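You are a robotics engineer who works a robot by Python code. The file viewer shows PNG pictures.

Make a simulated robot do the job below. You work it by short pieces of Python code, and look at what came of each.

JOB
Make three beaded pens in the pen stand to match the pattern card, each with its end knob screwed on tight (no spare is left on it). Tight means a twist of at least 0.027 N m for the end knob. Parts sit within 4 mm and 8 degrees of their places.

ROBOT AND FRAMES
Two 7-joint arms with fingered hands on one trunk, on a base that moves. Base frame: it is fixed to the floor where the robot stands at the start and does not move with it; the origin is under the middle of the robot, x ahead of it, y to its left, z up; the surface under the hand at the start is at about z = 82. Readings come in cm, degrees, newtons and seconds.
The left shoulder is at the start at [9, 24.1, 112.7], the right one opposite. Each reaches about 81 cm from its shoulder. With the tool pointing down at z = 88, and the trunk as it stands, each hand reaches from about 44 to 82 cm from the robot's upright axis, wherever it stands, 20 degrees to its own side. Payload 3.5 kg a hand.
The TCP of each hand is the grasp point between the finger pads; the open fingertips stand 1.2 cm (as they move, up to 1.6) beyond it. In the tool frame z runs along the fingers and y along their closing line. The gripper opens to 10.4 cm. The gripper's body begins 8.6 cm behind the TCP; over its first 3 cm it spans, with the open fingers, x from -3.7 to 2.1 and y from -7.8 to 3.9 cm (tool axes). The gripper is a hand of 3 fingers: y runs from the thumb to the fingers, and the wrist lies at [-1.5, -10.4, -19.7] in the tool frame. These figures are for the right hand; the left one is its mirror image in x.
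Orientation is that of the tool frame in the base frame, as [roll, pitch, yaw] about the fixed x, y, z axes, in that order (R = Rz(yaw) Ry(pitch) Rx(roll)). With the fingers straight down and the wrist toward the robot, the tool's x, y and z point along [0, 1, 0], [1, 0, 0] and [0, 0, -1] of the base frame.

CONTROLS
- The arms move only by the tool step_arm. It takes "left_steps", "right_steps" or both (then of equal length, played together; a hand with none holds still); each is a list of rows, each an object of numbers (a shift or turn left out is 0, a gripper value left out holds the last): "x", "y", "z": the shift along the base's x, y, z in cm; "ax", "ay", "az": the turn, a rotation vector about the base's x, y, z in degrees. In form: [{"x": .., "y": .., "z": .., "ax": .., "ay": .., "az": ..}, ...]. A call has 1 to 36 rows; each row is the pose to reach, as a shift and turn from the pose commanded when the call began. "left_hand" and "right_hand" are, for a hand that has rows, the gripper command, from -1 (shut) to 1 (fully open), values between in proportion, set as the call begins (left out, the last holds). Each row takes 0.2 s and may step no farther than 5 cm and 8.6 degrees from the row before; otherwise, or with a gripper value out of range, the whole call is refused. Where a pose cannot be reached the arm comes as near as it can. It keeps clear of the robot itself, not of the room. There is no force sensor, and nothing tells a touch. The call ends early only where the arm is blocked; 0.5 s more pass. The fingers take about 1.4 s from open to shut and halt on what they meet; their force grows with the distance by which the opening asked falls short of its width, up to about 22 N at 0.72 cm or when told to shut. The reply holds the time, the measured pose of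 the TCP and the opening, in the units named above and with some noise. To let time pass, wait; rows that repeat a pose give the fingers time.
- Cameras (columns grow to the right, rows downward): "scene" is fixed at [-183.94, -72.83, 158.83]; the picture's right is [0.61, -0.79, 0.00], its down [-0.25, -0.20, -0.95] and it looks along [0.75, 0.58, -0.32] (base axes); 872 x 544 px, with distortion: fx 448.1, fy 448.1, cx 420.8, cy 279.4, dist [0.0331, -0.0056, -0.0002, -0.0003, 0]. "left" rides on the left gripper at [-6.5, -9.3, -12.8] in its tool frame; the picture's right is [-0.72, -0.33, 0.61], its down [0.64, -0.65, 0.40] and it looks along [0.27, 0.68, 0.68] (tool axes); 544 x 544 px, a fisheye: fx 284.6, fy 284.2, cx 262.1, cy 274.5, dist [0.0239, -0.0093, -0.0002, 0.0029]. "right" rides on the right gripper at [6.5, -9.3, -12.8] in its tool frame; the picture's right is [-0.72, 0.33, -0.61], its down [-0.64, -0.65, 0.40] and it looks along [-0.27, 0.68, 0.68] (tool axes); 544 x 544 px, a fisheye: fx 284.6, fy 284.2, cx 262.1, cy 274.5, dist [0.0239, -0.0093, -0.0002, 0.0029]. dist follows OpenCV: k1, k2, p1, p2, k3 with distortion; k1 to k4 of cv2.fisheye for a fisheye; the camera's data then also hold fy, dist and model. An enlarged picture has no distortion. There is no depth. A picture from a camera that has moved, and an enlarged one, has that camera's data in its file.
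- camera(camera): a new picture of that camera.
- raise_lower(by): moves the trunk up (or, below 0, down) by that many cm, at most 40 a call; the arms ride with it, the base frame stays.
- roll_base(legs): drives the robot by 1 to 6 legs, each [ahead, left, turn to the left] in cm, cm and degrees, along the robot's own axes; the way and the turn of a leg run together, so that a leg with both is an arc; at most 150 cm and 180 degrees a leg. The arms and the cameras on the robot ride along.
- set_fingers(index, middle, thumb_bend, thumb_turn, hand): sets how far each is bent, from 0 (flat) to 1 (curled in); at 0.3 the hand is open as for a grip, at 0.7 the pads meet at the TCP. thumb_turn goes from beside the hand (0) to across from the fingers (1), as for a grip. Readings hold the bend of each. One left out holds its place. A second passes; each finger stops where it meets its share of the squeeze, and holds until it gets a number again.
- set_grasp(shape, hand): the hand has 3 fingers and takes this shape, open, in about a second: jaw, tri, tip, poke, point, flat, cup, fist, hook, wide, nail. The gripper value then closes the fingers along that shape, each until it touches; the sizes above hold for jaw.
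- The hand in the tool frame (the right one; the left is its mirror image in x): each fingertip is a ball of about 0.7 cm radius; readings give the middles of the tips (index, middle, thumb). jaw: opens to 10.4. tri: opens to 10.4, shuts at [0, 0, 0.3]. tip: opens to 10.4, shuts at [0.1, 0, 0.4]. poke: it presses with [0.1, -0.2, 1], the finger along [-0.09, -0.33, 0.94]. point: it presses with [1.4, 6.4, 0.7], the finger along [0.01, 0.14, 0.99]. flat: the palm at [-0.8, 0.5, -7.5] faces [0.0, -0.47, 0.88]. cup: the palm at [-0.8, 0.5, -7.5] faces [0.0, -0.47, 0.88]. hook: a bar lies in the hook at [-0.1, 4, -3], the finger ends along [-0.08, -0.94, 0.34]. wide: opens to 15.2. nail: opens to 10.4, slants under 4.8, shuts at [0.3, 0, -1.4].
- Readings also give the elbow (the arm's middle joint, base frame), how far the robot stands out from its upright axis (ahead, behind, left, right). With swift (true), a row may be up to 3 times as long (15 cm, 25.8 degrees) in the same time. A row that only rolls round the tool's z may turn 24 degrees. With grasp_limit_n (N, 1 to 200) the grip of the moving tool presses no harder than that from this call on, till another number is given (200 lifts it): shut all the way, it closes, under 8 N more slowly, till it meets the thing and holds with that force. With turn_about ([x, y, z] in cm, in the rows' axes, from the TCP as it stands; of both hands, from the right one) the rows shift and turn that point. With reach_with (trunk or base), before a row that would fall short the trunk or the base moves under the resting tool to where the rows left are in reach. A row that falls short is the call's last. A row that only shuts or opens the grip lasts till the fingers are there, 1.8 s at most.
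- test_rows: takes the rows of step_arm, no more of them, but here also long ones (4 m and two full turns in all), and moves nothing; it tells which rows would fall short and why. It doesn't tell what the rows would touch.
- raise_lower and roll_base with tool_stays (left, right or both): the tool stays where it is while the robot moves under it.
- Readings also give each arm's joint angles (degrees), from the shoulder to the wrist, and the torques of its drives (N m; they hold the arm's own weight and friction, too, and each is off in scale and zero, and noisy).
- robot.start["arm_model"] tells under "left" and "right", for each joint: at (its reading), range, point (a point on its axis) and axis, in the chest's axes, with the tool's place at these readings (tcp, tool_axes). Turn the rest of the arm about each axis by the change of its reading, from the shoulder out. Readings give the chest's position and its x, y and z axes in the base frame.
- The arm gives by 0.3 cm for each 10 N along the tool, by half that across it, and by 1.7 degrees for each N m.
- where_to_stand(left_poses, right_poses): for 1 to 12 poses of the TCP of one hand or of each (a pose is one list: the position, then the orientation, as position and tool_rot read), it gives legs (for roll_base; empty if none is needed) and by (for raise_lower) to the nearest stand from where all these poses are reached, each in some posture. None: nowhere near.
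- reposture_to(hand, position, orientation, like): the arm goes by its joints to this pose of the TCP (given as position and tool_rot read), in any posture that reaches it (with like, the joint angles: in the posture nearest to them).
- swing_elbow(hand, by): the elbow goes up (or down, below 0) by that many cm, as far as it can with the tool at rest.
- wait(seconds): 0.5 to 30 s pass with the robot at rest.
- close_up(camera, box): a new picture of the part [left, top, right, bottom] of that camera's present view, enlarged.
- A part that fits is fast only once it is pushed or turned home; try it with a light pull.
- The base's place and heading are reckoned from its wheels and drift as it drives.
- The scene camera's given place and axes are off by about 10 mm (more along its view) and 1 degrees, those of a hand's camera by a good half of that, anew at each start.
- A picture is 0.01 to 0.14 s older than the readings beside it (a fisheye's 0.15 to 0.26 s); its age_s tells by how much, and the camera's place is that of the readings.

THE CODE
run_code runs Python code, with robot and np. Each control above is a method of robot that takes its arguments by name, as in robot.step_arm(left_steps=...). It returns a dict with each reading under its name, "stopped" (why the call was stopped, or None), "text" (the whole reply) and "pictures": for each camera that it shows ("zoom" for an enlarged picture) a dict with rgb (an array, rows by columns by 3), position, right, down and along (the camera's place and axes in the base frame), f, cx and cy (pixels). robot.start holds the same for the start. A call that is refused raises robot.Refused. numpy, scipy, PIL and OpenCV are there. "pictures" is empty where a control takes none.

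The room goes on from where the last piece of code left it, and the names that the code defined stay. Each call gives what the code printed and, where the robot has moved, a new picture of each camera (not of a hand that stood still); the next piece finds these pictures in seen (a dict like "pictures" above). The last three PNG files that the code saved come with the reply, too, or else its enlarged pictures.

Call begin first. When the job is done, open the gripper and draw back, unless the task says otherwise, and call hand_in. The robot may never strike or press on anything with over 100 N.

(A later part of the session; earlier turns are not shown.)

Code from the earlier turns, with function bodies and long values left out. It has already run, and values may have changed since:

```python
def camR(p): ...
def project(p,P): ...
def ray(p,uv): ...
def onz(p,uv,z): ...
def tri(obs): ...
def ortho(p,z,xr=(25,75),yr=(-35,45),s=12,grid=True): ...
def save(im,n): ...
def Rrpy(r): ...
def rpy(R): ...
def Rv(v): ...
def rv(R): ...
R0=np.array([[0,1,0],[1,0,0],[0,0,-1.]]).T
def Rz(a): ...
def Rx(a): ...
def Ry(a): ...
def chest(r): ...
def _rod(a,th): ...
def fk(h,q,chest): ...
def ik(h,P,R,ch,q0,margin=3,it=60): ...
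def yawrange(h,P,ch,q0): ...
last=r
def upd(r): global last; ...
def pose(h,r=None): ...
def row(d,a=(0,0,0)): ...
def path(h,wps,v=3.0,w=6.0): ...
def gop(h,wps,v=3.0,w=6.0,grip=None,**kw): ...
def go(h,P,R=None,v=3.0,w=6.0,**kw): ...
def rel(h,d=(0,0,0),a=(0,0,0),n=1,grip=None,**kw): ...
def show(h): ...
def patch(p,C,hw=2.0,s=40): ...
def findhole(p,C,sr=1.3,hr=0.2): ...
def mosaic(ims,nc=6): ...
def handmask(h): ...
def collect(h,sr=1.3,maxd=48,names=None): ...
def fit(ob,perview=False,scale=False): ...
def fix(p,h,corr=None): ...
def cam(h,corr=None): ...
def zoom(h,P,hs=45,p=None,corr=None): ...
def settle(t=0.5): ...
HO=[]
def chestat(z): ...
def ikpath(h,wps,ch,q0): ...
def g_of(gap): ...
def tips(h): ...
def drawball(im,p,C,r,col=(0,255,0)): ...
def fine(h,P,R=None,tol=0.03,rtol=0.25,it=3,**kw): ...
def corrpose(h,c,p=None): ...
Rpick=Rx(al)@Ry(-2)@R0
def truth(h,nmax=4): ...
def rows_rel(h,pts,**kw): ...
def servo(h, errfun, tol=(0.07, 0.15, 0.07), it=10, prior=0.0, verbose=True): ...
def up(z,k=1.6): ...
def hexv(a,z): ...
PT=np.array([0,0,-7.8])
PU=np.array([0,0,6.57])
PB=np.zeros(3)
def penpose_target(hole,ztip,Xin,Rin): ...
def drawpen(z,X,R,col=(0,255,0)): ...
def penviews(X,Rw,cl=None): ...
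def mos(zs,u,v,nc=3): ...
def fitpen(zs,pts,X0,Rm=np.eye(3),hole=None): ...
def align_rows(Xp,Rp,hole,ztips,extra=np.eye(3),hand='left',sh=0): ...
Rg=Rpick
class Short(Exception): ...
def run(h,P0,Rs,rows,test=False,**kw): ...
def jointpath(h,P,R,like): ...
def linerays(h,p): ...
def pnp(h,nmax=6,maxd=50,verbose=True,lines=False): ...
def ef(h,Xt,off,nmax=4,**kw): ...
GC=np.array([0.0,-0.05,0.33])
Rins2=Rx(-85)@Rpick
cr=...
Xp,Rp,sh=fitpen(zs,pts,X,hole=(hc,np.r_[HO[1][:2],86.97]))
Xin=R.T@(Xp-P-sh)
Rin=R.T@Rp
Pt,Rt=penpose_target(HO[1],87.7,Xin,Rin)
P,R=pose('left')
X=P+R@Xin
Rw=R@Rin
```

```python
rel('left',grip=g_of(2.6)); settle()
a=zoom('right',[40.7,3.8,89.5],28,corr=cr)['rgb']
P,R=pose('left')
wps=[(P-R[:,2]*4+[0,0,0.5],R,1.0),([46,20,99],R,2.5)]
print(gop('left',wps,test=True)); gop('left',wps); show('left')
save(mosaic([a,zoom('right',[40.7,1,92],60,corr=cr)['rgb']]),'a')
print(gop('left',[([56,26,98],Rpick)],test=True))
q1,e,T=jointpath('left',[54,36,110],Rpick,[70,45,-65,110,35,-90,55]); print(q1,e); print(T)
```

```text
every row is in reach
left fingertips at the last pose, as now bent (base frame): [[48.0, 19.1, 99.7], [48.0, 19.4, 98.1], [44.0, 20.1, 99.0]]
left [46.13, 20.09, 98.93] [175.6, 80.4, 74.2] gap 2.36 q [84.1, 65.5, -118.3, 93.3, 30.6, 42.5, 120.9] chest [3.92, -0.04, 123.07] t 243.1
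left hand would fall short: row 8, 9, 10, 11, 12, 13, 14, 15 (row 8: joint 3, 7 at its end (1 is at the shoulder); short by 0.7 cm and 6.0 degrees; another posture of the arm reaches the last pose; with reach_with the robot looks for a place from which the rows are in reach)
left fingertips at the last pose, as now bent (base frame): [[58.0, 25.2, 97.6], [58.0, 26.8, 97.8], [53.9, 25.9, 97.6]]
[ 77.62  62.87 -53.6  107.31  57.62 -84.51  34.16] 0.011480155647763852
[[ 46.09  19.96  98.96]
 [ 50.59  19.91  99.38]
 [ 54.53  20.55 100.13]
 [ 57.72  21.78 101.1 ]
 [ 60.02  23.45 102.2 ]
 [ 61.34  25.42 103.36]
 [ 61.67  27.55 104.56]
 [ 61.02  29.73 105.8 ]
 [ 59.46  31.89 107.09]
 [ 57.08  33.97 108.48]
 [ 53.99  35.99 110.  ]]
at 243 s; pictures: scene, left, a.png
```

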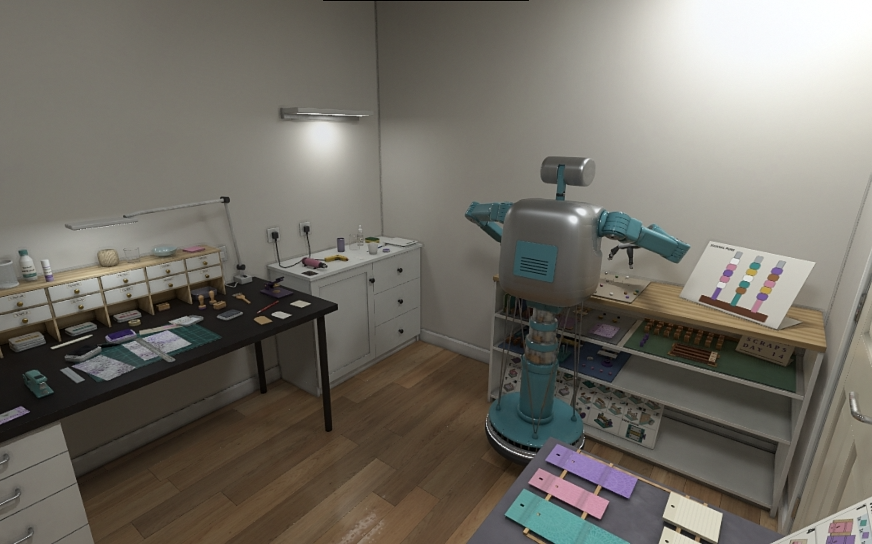

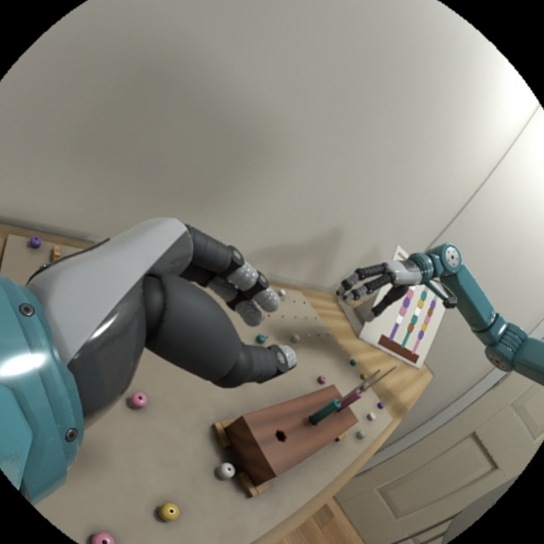

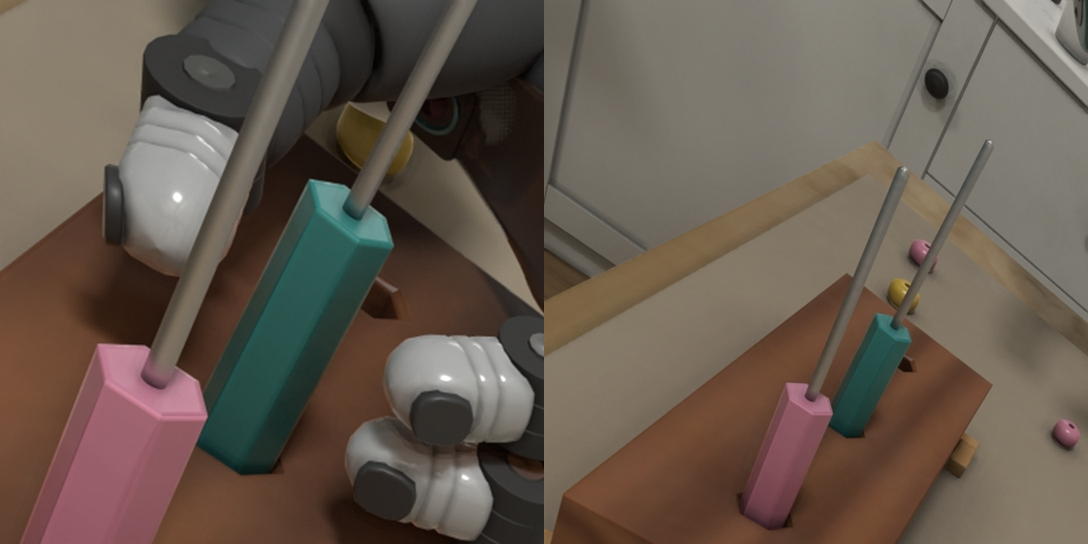

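```python
upd(robot.reposture_to(hand='left',position=[54,36,110],orientation=rpy(Rpick).tolist(),like=q1.tolist())); show('left')
go('right',[58,-8,96],Rz(85)@Ry(-10)@R0); show('right')
LINES={'purple':(61.66,(120,140))}
Xg=np.array([61.66,26.25,84.12])
gop('left',[([58,28,96],Rpick),(Xg-Rg@GC+[0,0,2.5],Rg,2)],grip=g_of(2.6)); settle(); pnp('left',lines=True)
d=ef('left',Xg+[0,0,2.5],GC,lines=True)(); print(d)
rel('left',d*.7); rel('left',[0,0,-2.5],n=5); settle(); pnp('left',lines=True)
ok,d,m=servo('left',ef('left',Xg,GC,lines=True),(0.07,0.15,0.07)); print(ok)
ims=[zoom('left',Xg,55)['rgb']]
if ok:
    rel('left',grip=g_of(1.7)); rel('left',grip=-1,grasp_limit_n=3.5); print(last['left_fingertips'],last['left_finger_gap']); ims.append(zoom('left',Xg,55)['rgb'])
save(mosaic(ims),'a')
```

```text
left [54.02, 36.01, 109.99] [177.9, -7.8, 90.0] gap 2.36 q [76.6, 62.6, -52.6, 107.2, 57.4, -84.6, 34.0] chest [3.9, 0.01, 123.19] t 246.2
right [58.1, -8.11, 95.9] [169.9, 0.2, 175.0] gap 10.38 q [72.3, 22.6, -60.0, 58.9, 101.1, -69.1, -62.0] chest [3.88, -0.03, 123.19] t 247.3
pnp left ['pi1', 'te1', 'pu2'] 1 [ 0.1   0.06  0.12 -0.06 -0.01  0.  ] maxres 4.1
[ 0.01 -0.01 -0.11]
pnp left ['te1', 'pu2'] 1 [ 0.12 -0.02 -0.02 -0.15  0.01  0.02] maxres 5.4
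  err [-0.12  0.12  0.27]
  err [ 0.14 -0.03 -0.03]
  err [-0.05  0.06  0.05]
True
[[-0.86, 1.06, 0.44], [0.86, 1.29, 0.41], [-0.01, -1.08, 0.35]] 0.89
at 257 s; pictures: scene, right, left, a.png
```

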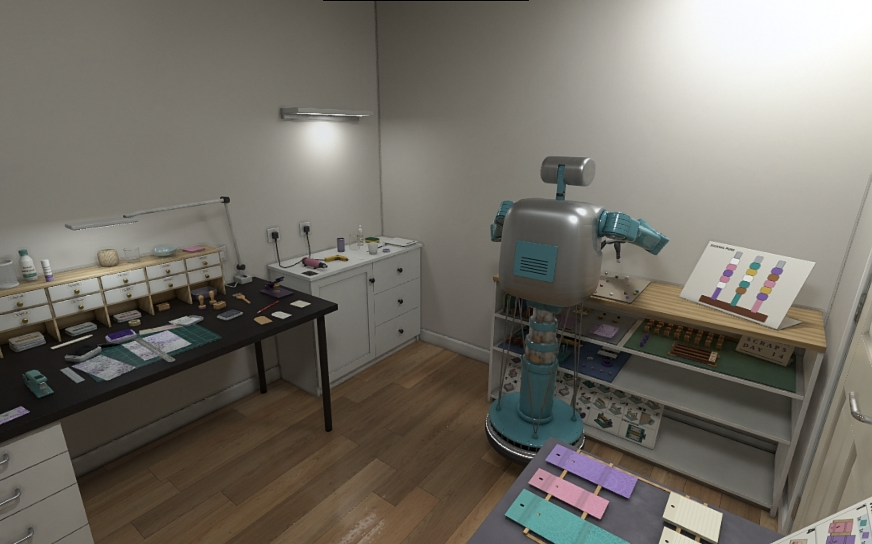

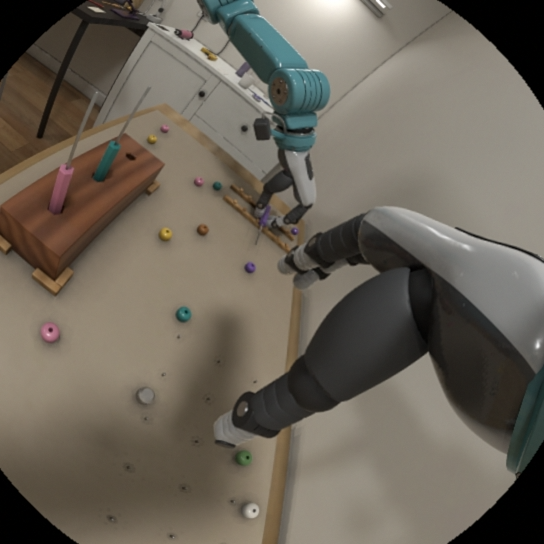

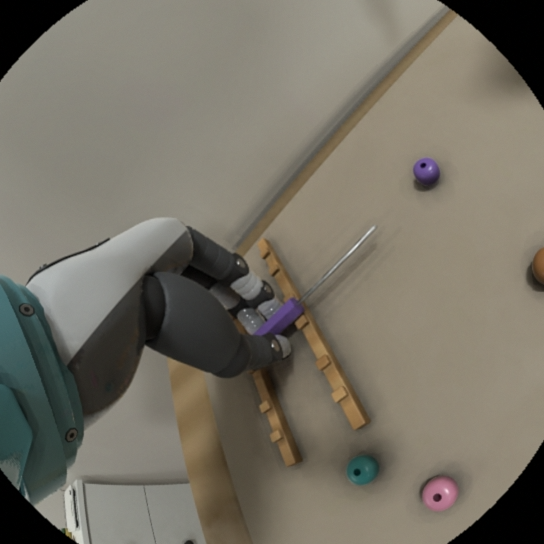

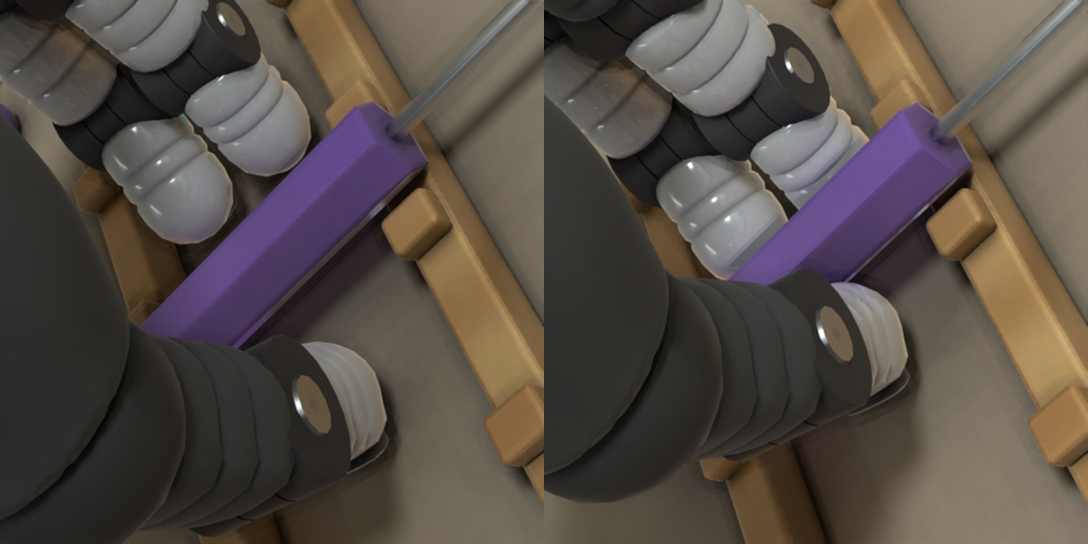

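```python
rel('left',[0,0,2.4],n=4); ft=np.array(last['left_fingertips']); print(ft,last['left_finger_gap'])
if (ft[0,1]+ft[1,1])/2-ft[2,1]>2.1:
    wps=[([59,25,93],None),([48,19,100],Rins2),([40.8,10.6,94.3],Rins2)]
    t=gop('left',wps,v=3,w=6,test=True); print(t)
    if t.startswith('every'):
        gop('left',wps,v=3,w=6); show('left'); print(last['left_fingertips'])
        cr=pnp('right')
        Rin=(Rx(8)@Ry(-2)@R0).T@Rx(90); Xin=np.array([0,-0.1,0.3])+Rin[:,2]*2.7
        P,R=pose('left'); X=P+R@Xin; Rw=R@Rin; zs=penviews(X,Rw)
```

```text
[[-0.95  0.96  0.43]
 [ 0.87  1.22  0.44]
 [ 0.02 -1.24  0.33]] 0.65
every row is in reach
left fingertips at the last pose, as now bent (base frame): [[41.9, 10.0, 95.1], [42.1, 10.4, 93.4], [39.7, 10.2, 94.3]]
left [40.72, 10.65, 94.37] [176.5, 77.0, 88.6] gap 0.79 q [5.6, 51.6, -34.6, 116.5, 113.0, -8.2, 7.3] chest [3.86, -0.1, 123.03] t 263.6
[[-0.82, 1.06, 0.41], [0.87, 1.22, 0.44], [-0.13, -1.1, 0.29]]
pnp right ['pi3', 'te2', 'wh2', 'ye1', 'br1', 'pu2'] 0 [-0.12 -0.01  0.08 -0.02 -0.02 -0.02] maxres 0.7
at 264 s; pictures: scene, left, a.png
```

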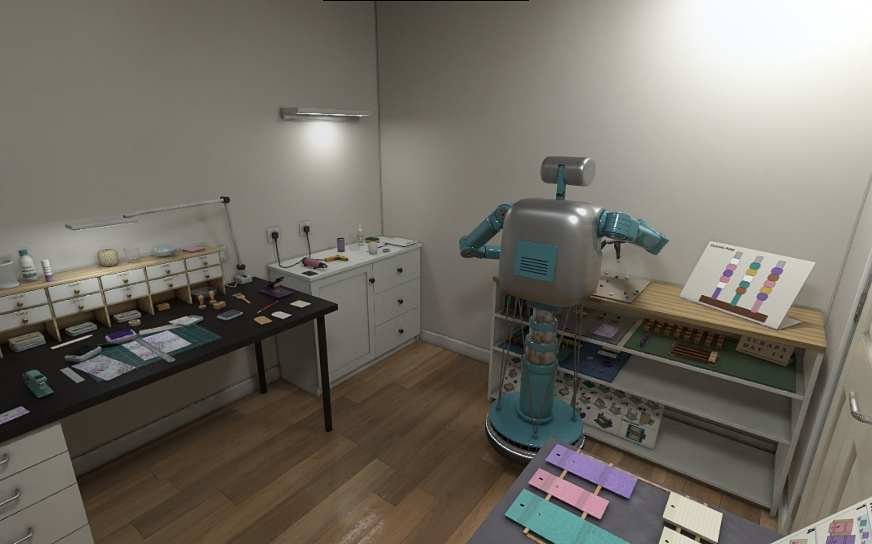

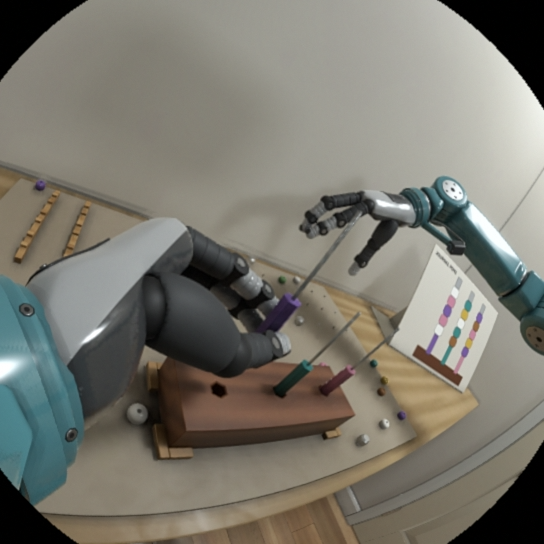

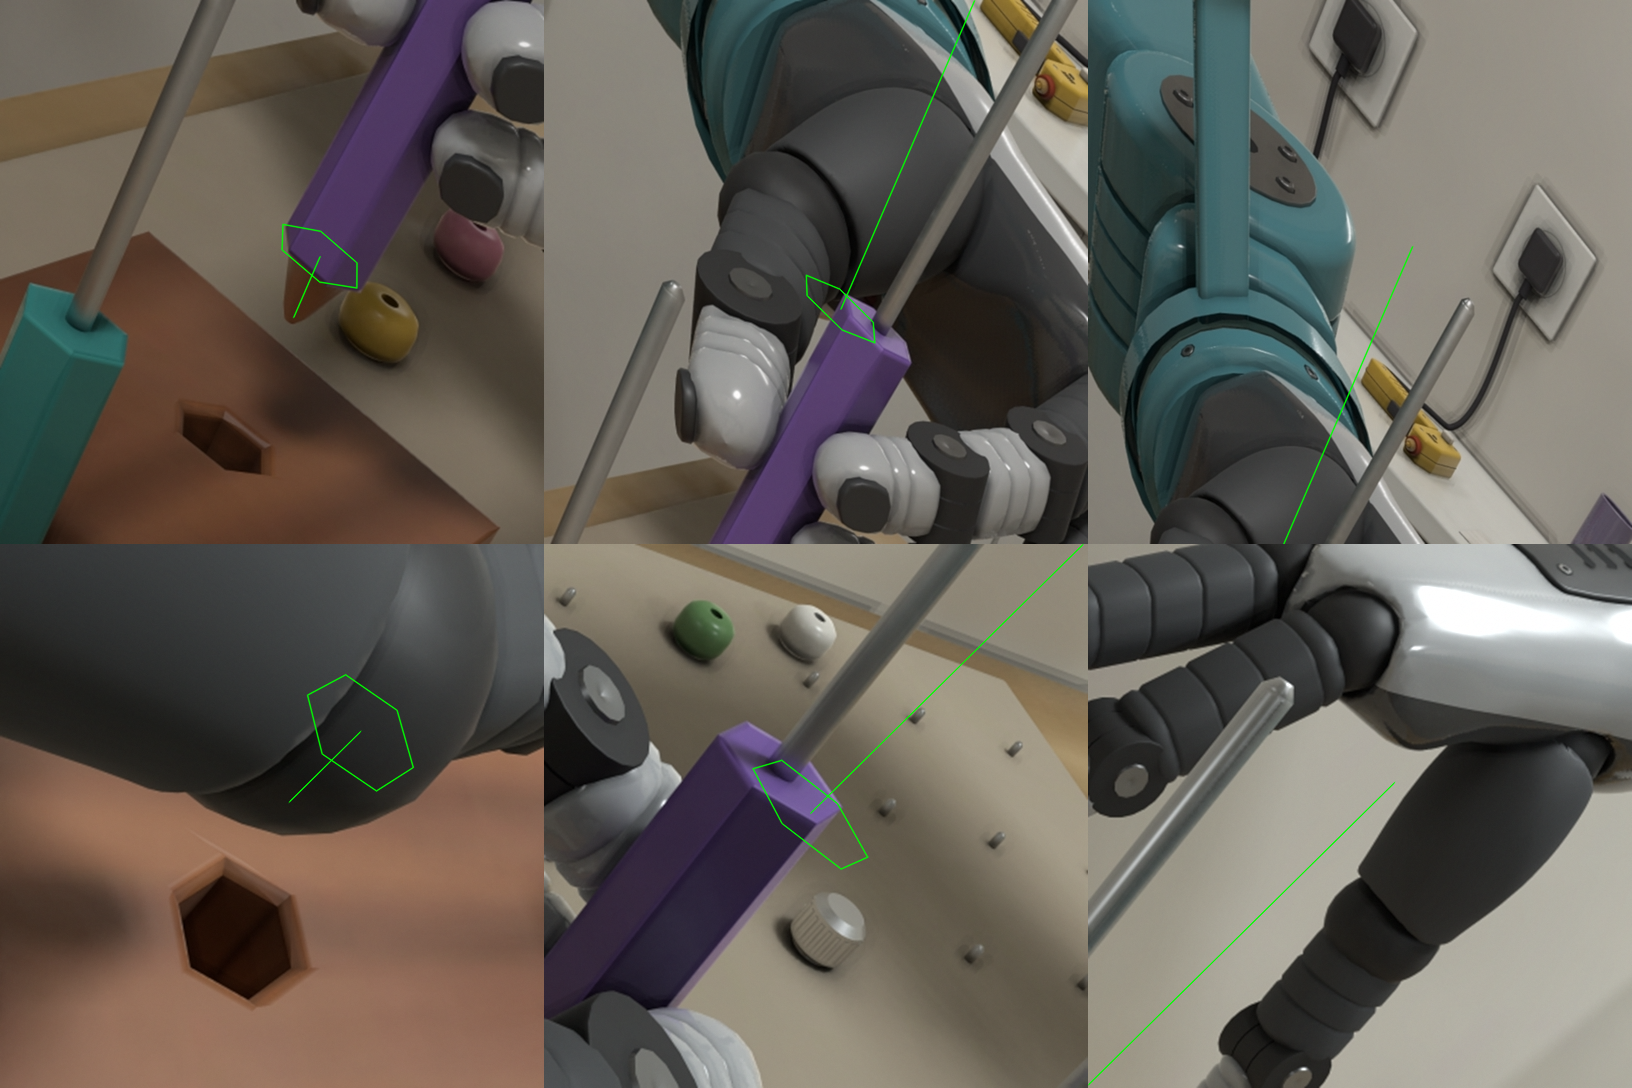

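```python
pts=[((290,321),PT),((882,331),PB),((1468,300),PU),((783,773),PB),((1287,681),PU)]
pts+=[(uv,hexv(a,-6.6)) for uv,a in zip([(284,229),(288,255),(328,287),(358,291)],(180,-120,-60,0))]
pts+=[(uv,hexv(a,0)) for uv,a in zip([(718,737),(746,722),(841,803),(822,823),(757,789)],(60,0,-120,180,120))]
hc=np.mean([(170,889),(224,856),(293,893),(314,969),(253,1009),(188,969)],0)
Xp,Rp,sh=fitpen(zs,pts,X,hole=(hc,np.r_[HO[0][:2],86.97]))
P,R=pose('left'); Xin=R.T@(Xp-P-sh); Rin=R.T@Rp; print('in hand',Xin,Rin[:,2], 'axis at grip',Xin-Rin[:,2]*Xin[0]/Rin[0,2])
Pt,Rt=penpose_target(HO[0],87.7,Xin,Rin); print(Pt,rpy(Rt))
t=gop('left',[(Pt,Rt),(Pt-[0,0,4],Rt)],test=True); print(t)
if t.startswith('every'):
    go('left',Pt-sh*0.5,Rt,v=1,w=3); settle(); show('left'); print(last['left_elbow'])
    P,R=pose('left'); X=P+R@Xin; Rw=R@Rin; print(X+Rw@PT); zs=penviews(X,Rw)
```

```text
res [0.02 0.09 0.04 0.03 0.02 0.02 0.01 0.01 0.03 0.01 0.03 0.01 0.02 0.   0.02] leftshift [ 0.08  0.22 -0.03]
pen top [41.06 10.56 97.04] rot [0.24 2.65 7.75] tip [40.69 10.57 89.25]
in hand [-2.7   0.28 -0.29] [-0.97  0.06 -0.22] axis at grip [0.   0.11 0.32]
[40.6  10.64 92.79] [164.83  76.73  69.48]
every row is in reach
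left fingertips at the last pose, as now bent (base frame): [[41.8, 9.8, 89.6], [42.0, 10.2, 87.9], [39.6, 10.3, 88.7]]
left [40.69, 10.38, 92.76] [164.7, 76.6, 69.2] gap 0.0 q [4.0, 42.8, -25.7, 107.7, 118.8, -26.8, -5.9] chest [3.86, -0.11, 123.03] t 265.2
[7.81, 43.81, 99.97]
[40.78 10.07 87.67]
at 265 s; pictures: scene, left, a.png
```

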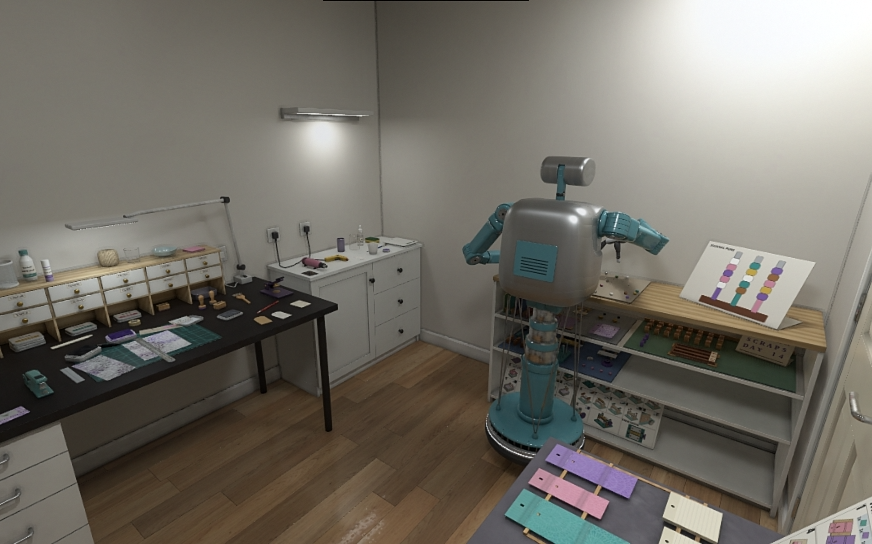

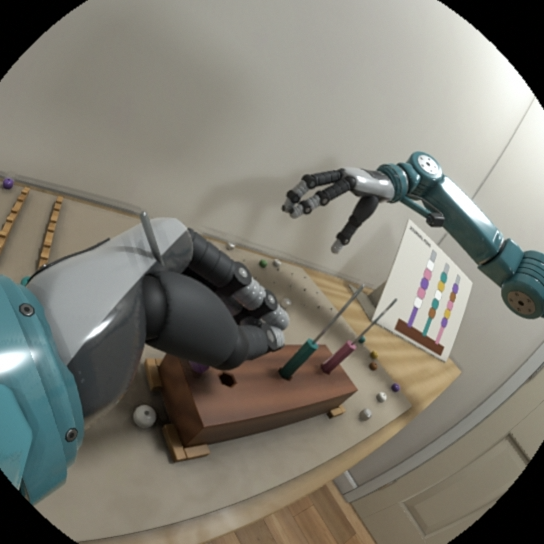

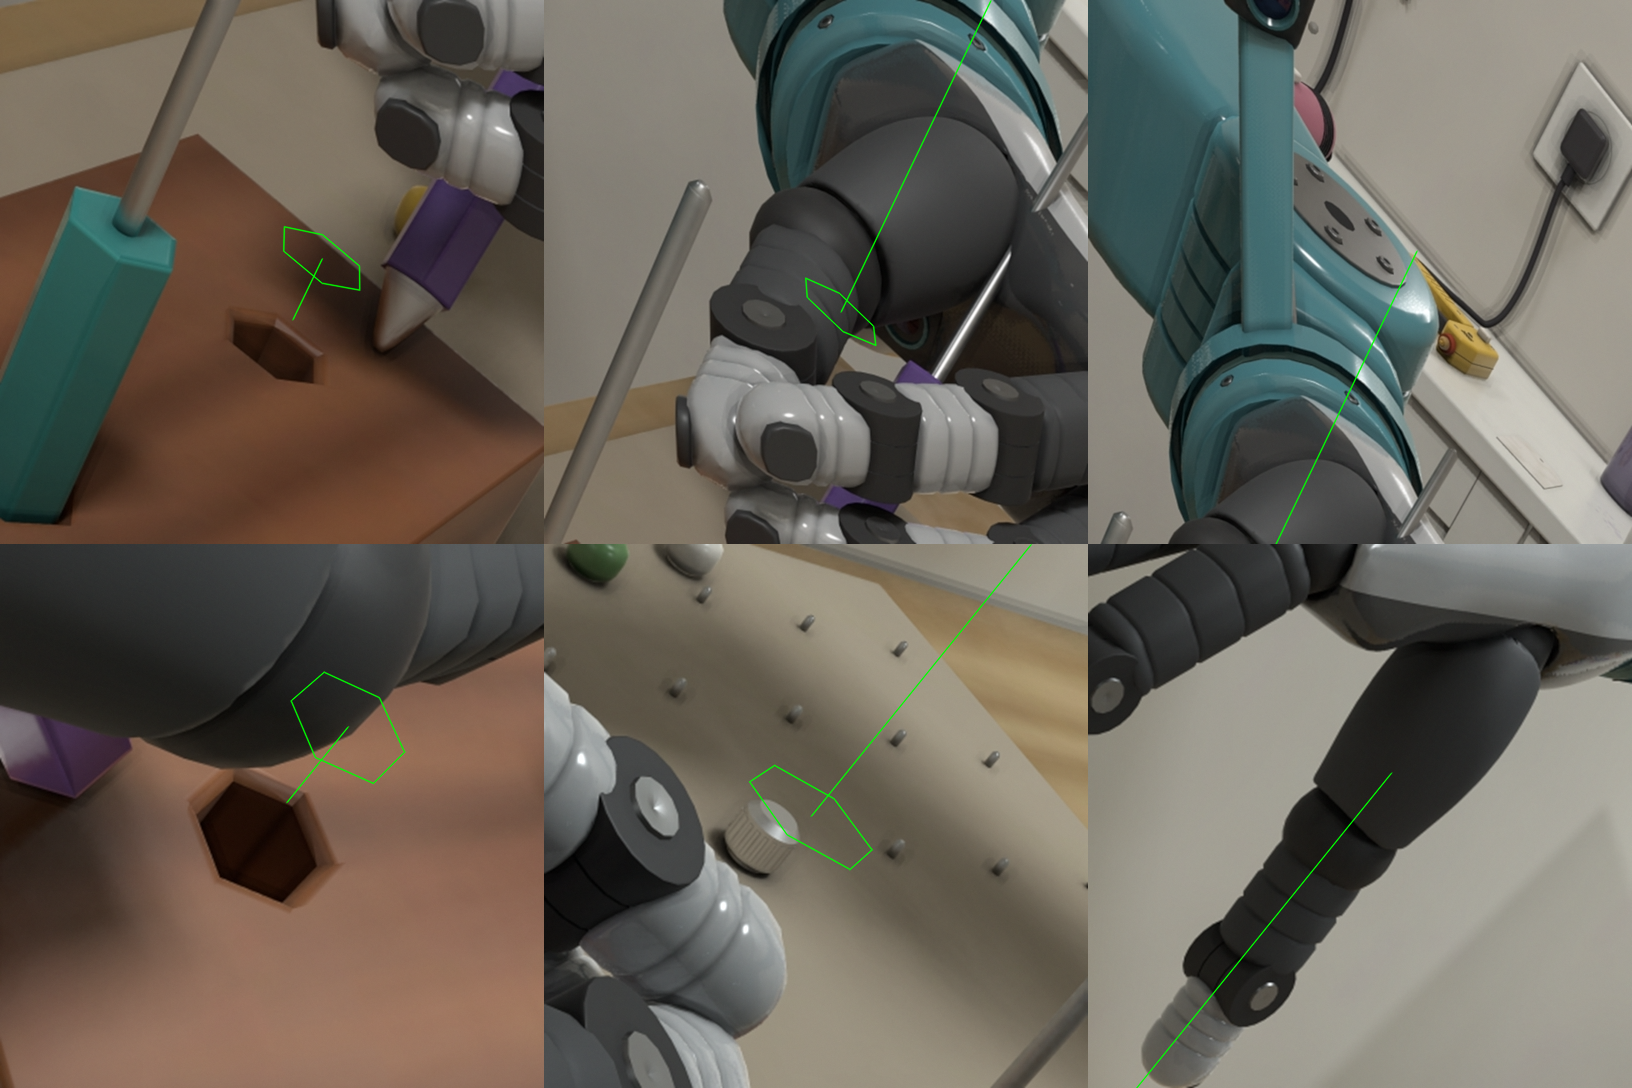

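```python
cr=pnp('right'); cl=pnp('left')
zr=up(zoom('right',[41,13,94],85,corr=cr)); zl=up(zoom('left',[42,16,97],90,corr=cl))
save(mosaic([zr['rgb'],zl['rgb']]),'a'); print(last['left_fingertips'],last['left_bend'],onz(zs[0],(378,352),86.95))
```

```text
pnp right ['pi3', 'te2', 'wh2', 'ye1', 'br1', 'pu2'] 0 [-0.1  -0.    0.07 -0.02 -0.02 -0.02] maxres 0.5
pnp left [] 0 [0. 0. 0. 0. 0. 0.] maxres None
[[-0.96, 0.26, 0.43], [0.91, 0.5, 0.4], [0.03, -0.48, 0.2]] [0.7, 0.71, 0.7, 1.0] [41.46 12.09 86.95]
at 265 s; pictures: a.png
```

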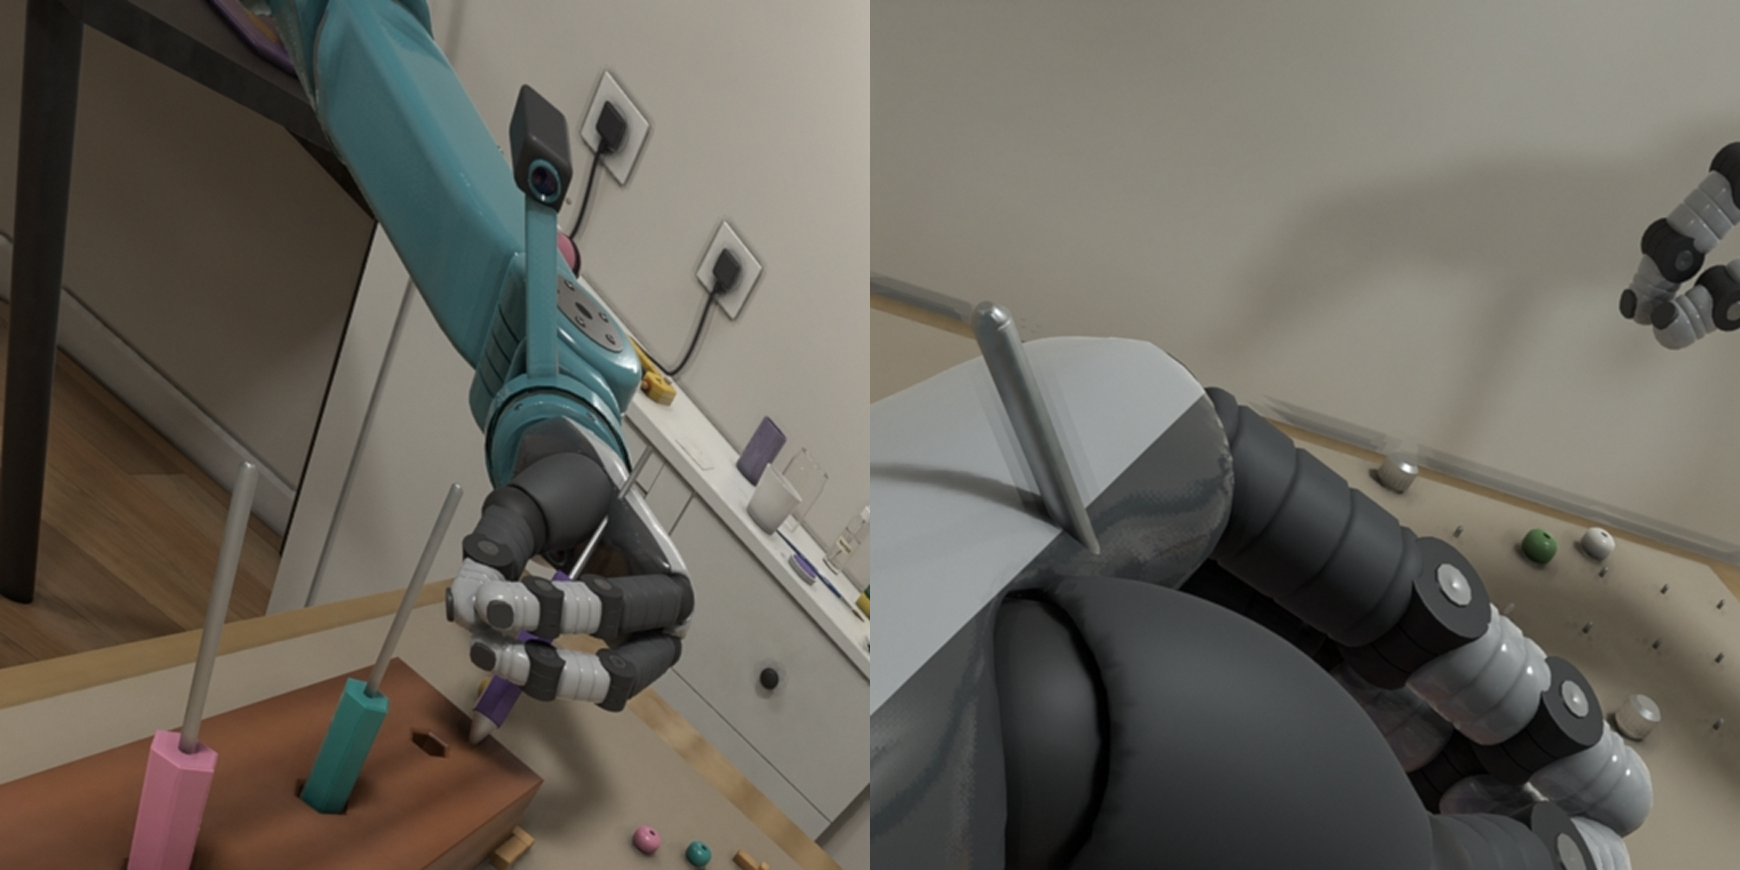

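```python
U,e=tri([(zr,(651,448)),(zl,(990-870,312))]); T=onz(zs[0],(378,352),86.97); print(U,e,T,np.linalg.norm(U-T)); u=(U-T)/np.linalg.norm(U-T); print(u,np.degrees(np.arccos(u[2])))
P,R=pose('left'); print('tool frame: tip',R.T@(T-P),'barrel top',R.T@(T+7.8*u-P),'top',R.T@(U-P)); print(R); print(zl['position'])
```

```text
[39.94 20.54 98.32] [np.float64(0.027405485046485354), np.float64(0.027405485046487352)] [41.47 12.06 86.97] 14.256883579577973
[-0.11  0.6   0.8 ] 37.210129549470714
tool frame: tip [ 6.06  0.25 -0.41] barrel top [ 0.95 -0.68 -6.23] top [ -3.27  -1.45 -11.05]
[[ 0.08  0.99 -0.09]
 [ 0.22 -0.1  -0.97]
 [-0.97  0.06 -0.22]]
[ 31.57  23.12 102.15]
at 265 s; pictures: none, as the robot has not moved
```

```python
ims=[]; Pr,Rr=pose('right')
for b,tb in ((0.8,0.7),(0.9,0.7),(1.0,0.7),(1.0,1.0)):
    upd(robot.set_fingers(index=b,middle=b,thumb_bend=tb,hand='right')); print(b,tb,last['right_fingertips'],last['right_bend'])
    ims.append(zoom('left',Pr+[0,0,5],45)['rgb'])
z=zoom('right',[41.3,12,88],25,corr=cr); ims.append(z['rgb']); z2=zoom('left',U,40); ims.append(z2['rgb'])
im=ims[-2].copy(); drawball(im,z,T,0.1); ims[-2]=im; im=ims[-1].copy(); drawball(im,z2,U,0.1); ims[-1]=im
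save(mosaic(ims,3),'a')
```

```text
0.8 0.7 [[0.78, 1.19, 0.45], [-1.14, 0.94, -0.56], [0.6, -0.88, 0.4]] [0.66, 0.72, 0.72, 0.99]
0.9 0.7 [[0.63, -0.34, -0.49], [-0.9, -1.46, -3.74], [0.51, -1.2, 0.63]] [0.75, 0.89, 0.7, 0.99]
1.0 0.7 [[0.49, -0.7, -0.82], [-0.9, -0.84, -5.68], [0.52, -1.48, 0.48]] [0.77, 0.99, 0.7, 0.99]
1.0 1.0 [[0.62, -0.16, -0.76], [-0.9, -0.73, -5.89], [0.57, -0.88, 0.33]] [0.76, 1.0, 0.69, 0.99]
at 271 s; pictures: scene, right, a.png
```

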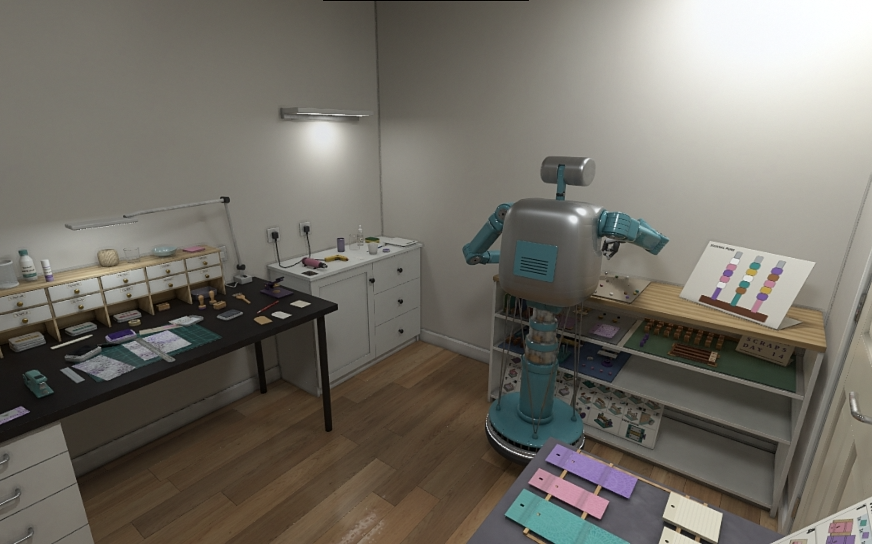

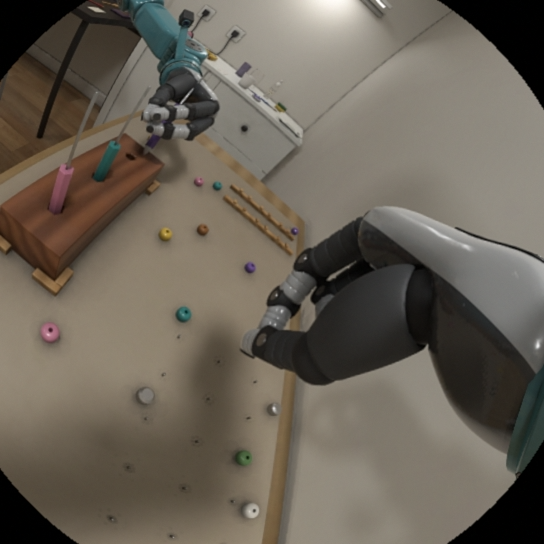

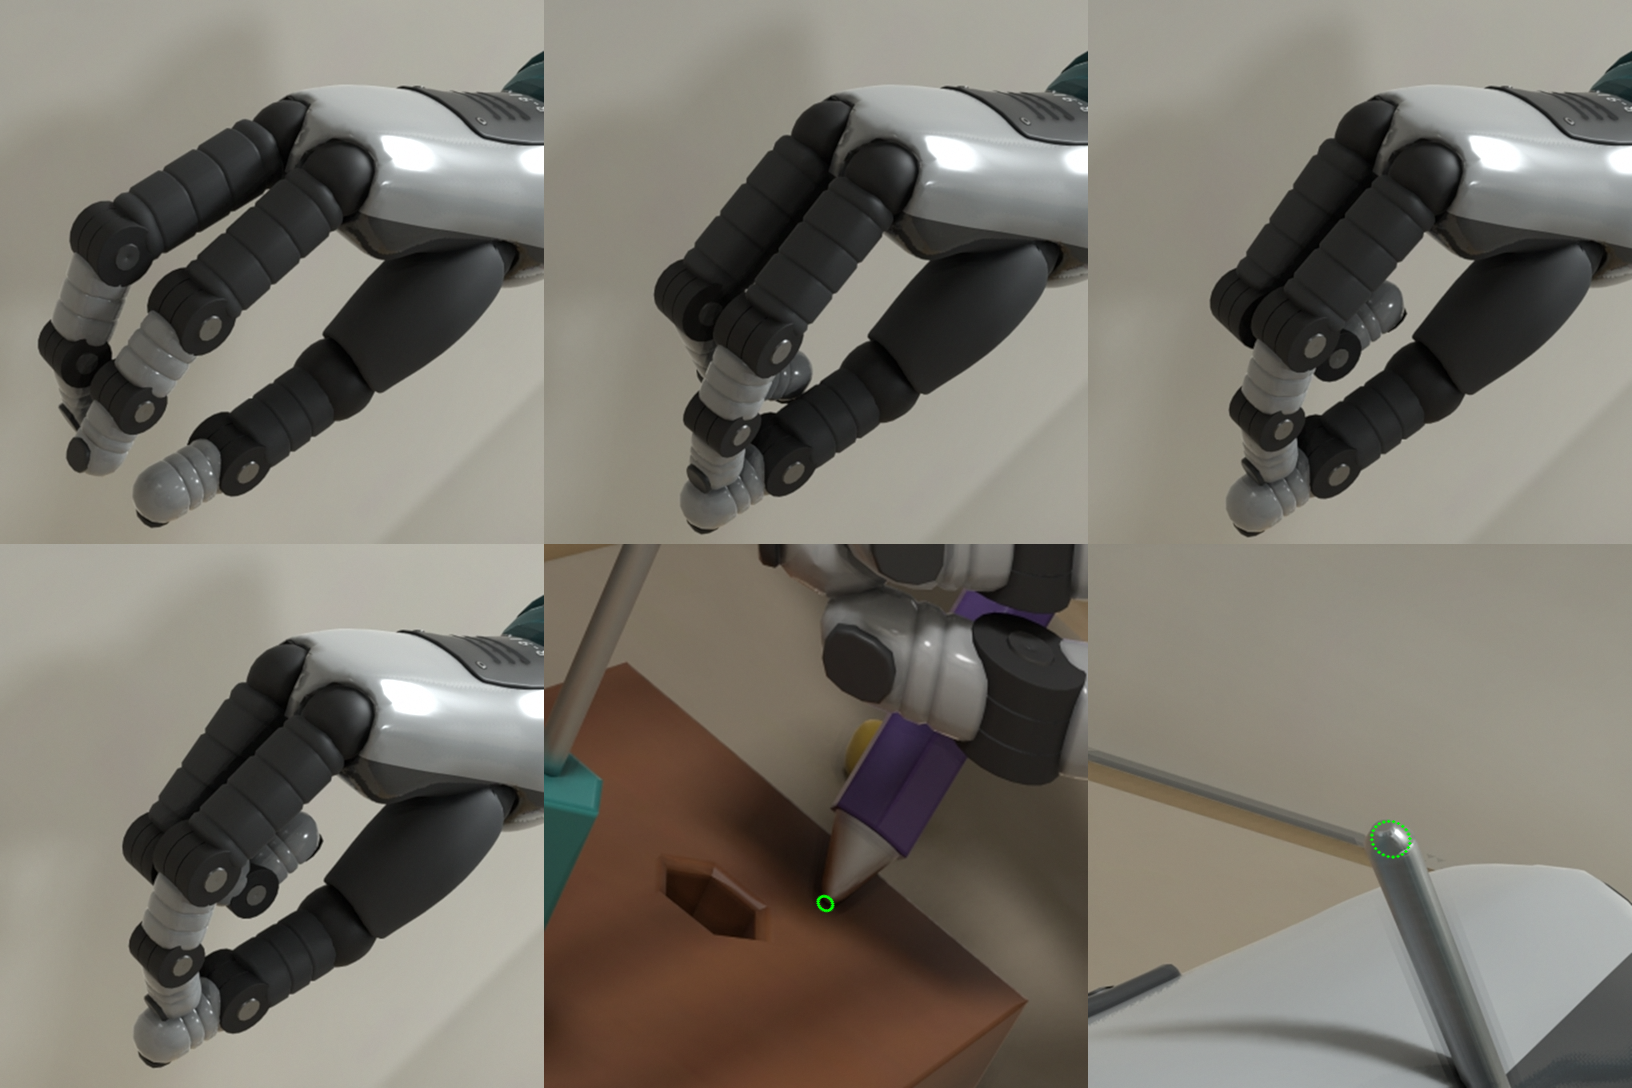

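```python
upd(robot.set_grasp(shape='jaw',hand='right'))
def about(h,C,axis_deg,n,shift=(0,0,0),test=False,**kw):
    P,R=pose(h); C=np.array(C,float); rows=[]
    for i in range(1,n+1):
        a=np.array(axis_deg,float)*i/n; rows.append(row(C+Rv(a)@(P-C)-P+np.array(shift,float)*i/n,a))
    if test: return robot.test_rows(**{h+'_steps':rows})['text']
    return upd(robot.step_arm(**{h+'_steps':rows},**kw))
def leanviews(T,U):
    global cr,lv
    cr=pnp('right',verbose=False)
    lv=[zoom('right',np.array(T)+[0,0,0.5],22,corr=cr),zoom('right',(np.array(T)+U)/2,60,corr=cr),zoom('left',U,45)]
    ims=[z['rgb'].copy() for z in lv]
    for im,z in zip(ims,lv):
        for X in (T,U): drawball(im,z,np.array(X),0.1)
    save(mosaic(ims,3),'a')
t=about('left',T,[0,0,-34],17,test=True); print(t)
if t.startswith('every'):
    about('left',T,[0,0,-34],17); settle(); show('left')
    U=T+Rz(-34)@(U-T); leanviews(T,U)
```

```text
every row is in reach
left fingertips at the last pose, as now bent (base frame): [[39.7, 10.5, 93.6], [40.2, 10.6, 91.8], [39.4, 11.2, 92.7]]
left [39.94, 11.09, 92.9] [164.5, 76.9, 35.2] gap 0.0 q [29.0, 36.2, -34.2, 79.5, 126.3, -70.8, -15.1] chest [3.87, -0.11, 122.99] t 276.2
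at 281 s; pictures: scene, right, left, a.png
```

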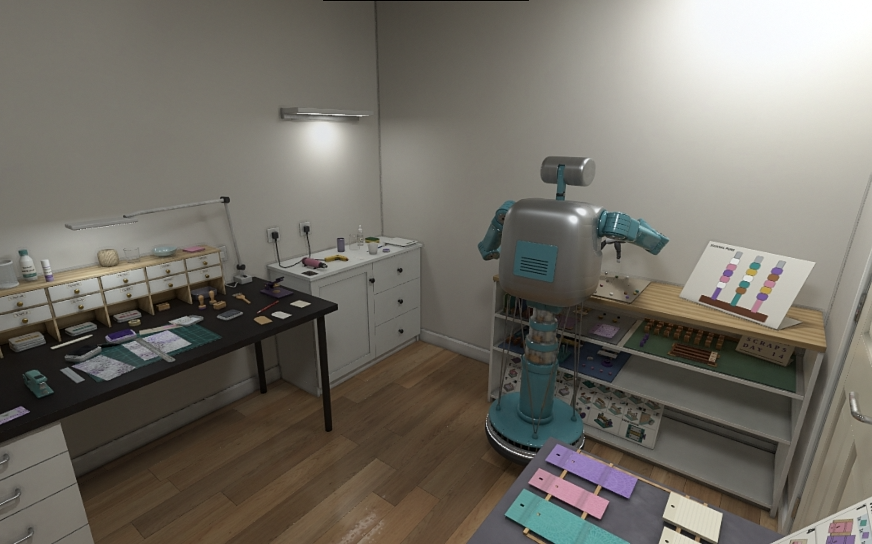

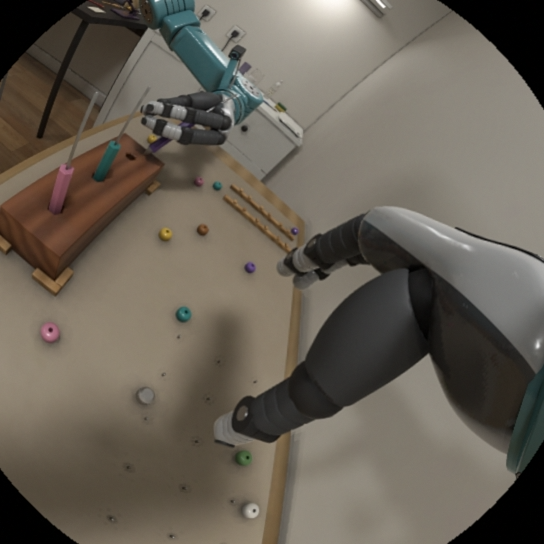

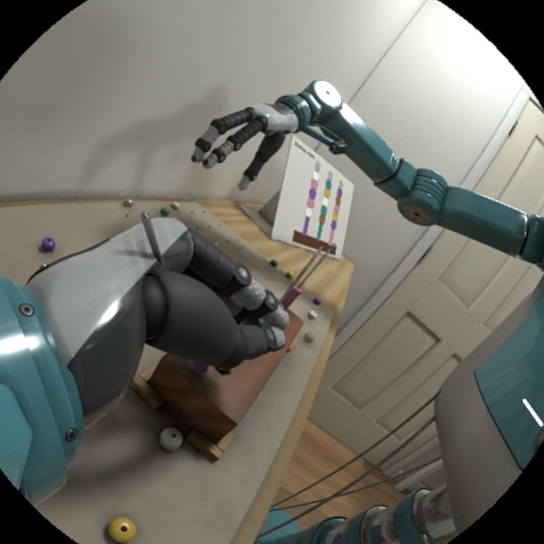

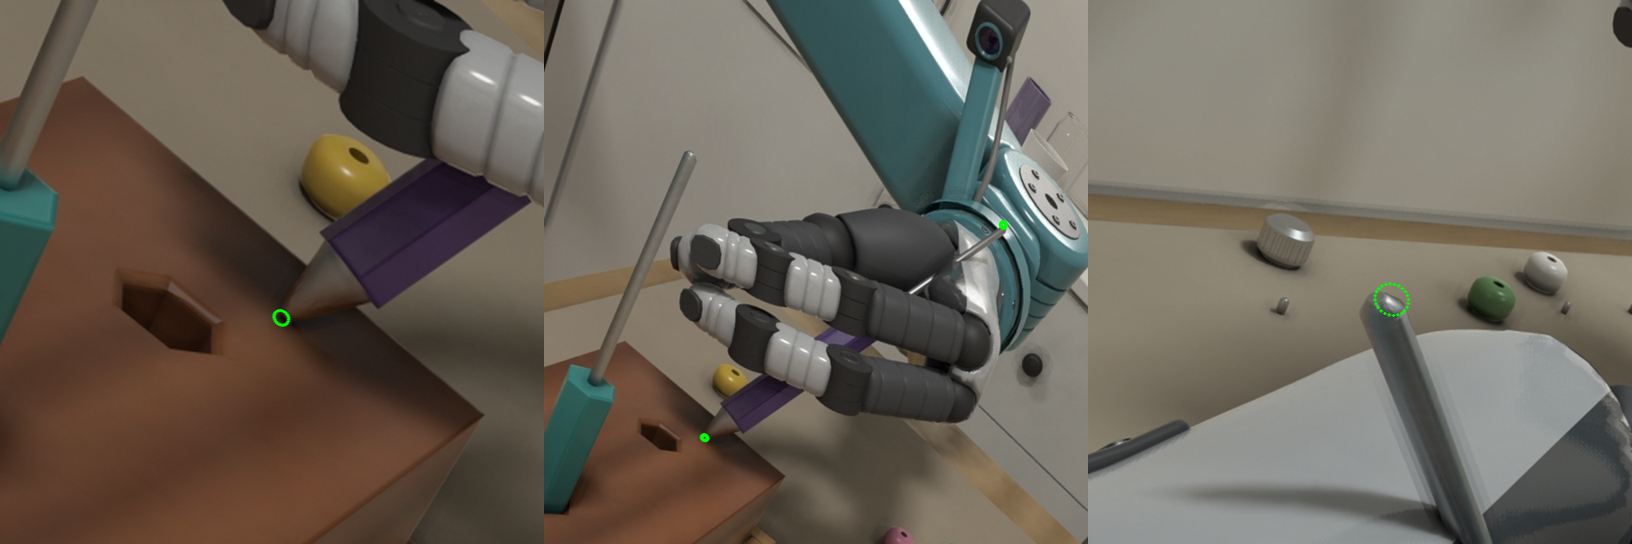

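```python
u=(U-T)/np.linalg.norm(U-T); print(u)
rel('left',-1.5*u,n=6); settle(); show('left'); leanviews(T,U)
```

```text
[0.24 0.55 0.8 ]
left [39.55, 10.27, 91.45] [164.5, 76.9, 35.2] gap 0.0 q [28.3, 34.7, -34.7, 78.5, 125.4, -70.3, -16.4] chest [3.87, -0.11, 122.99] t 285.6
at 291 s; pictures: scene, left, a.png
```

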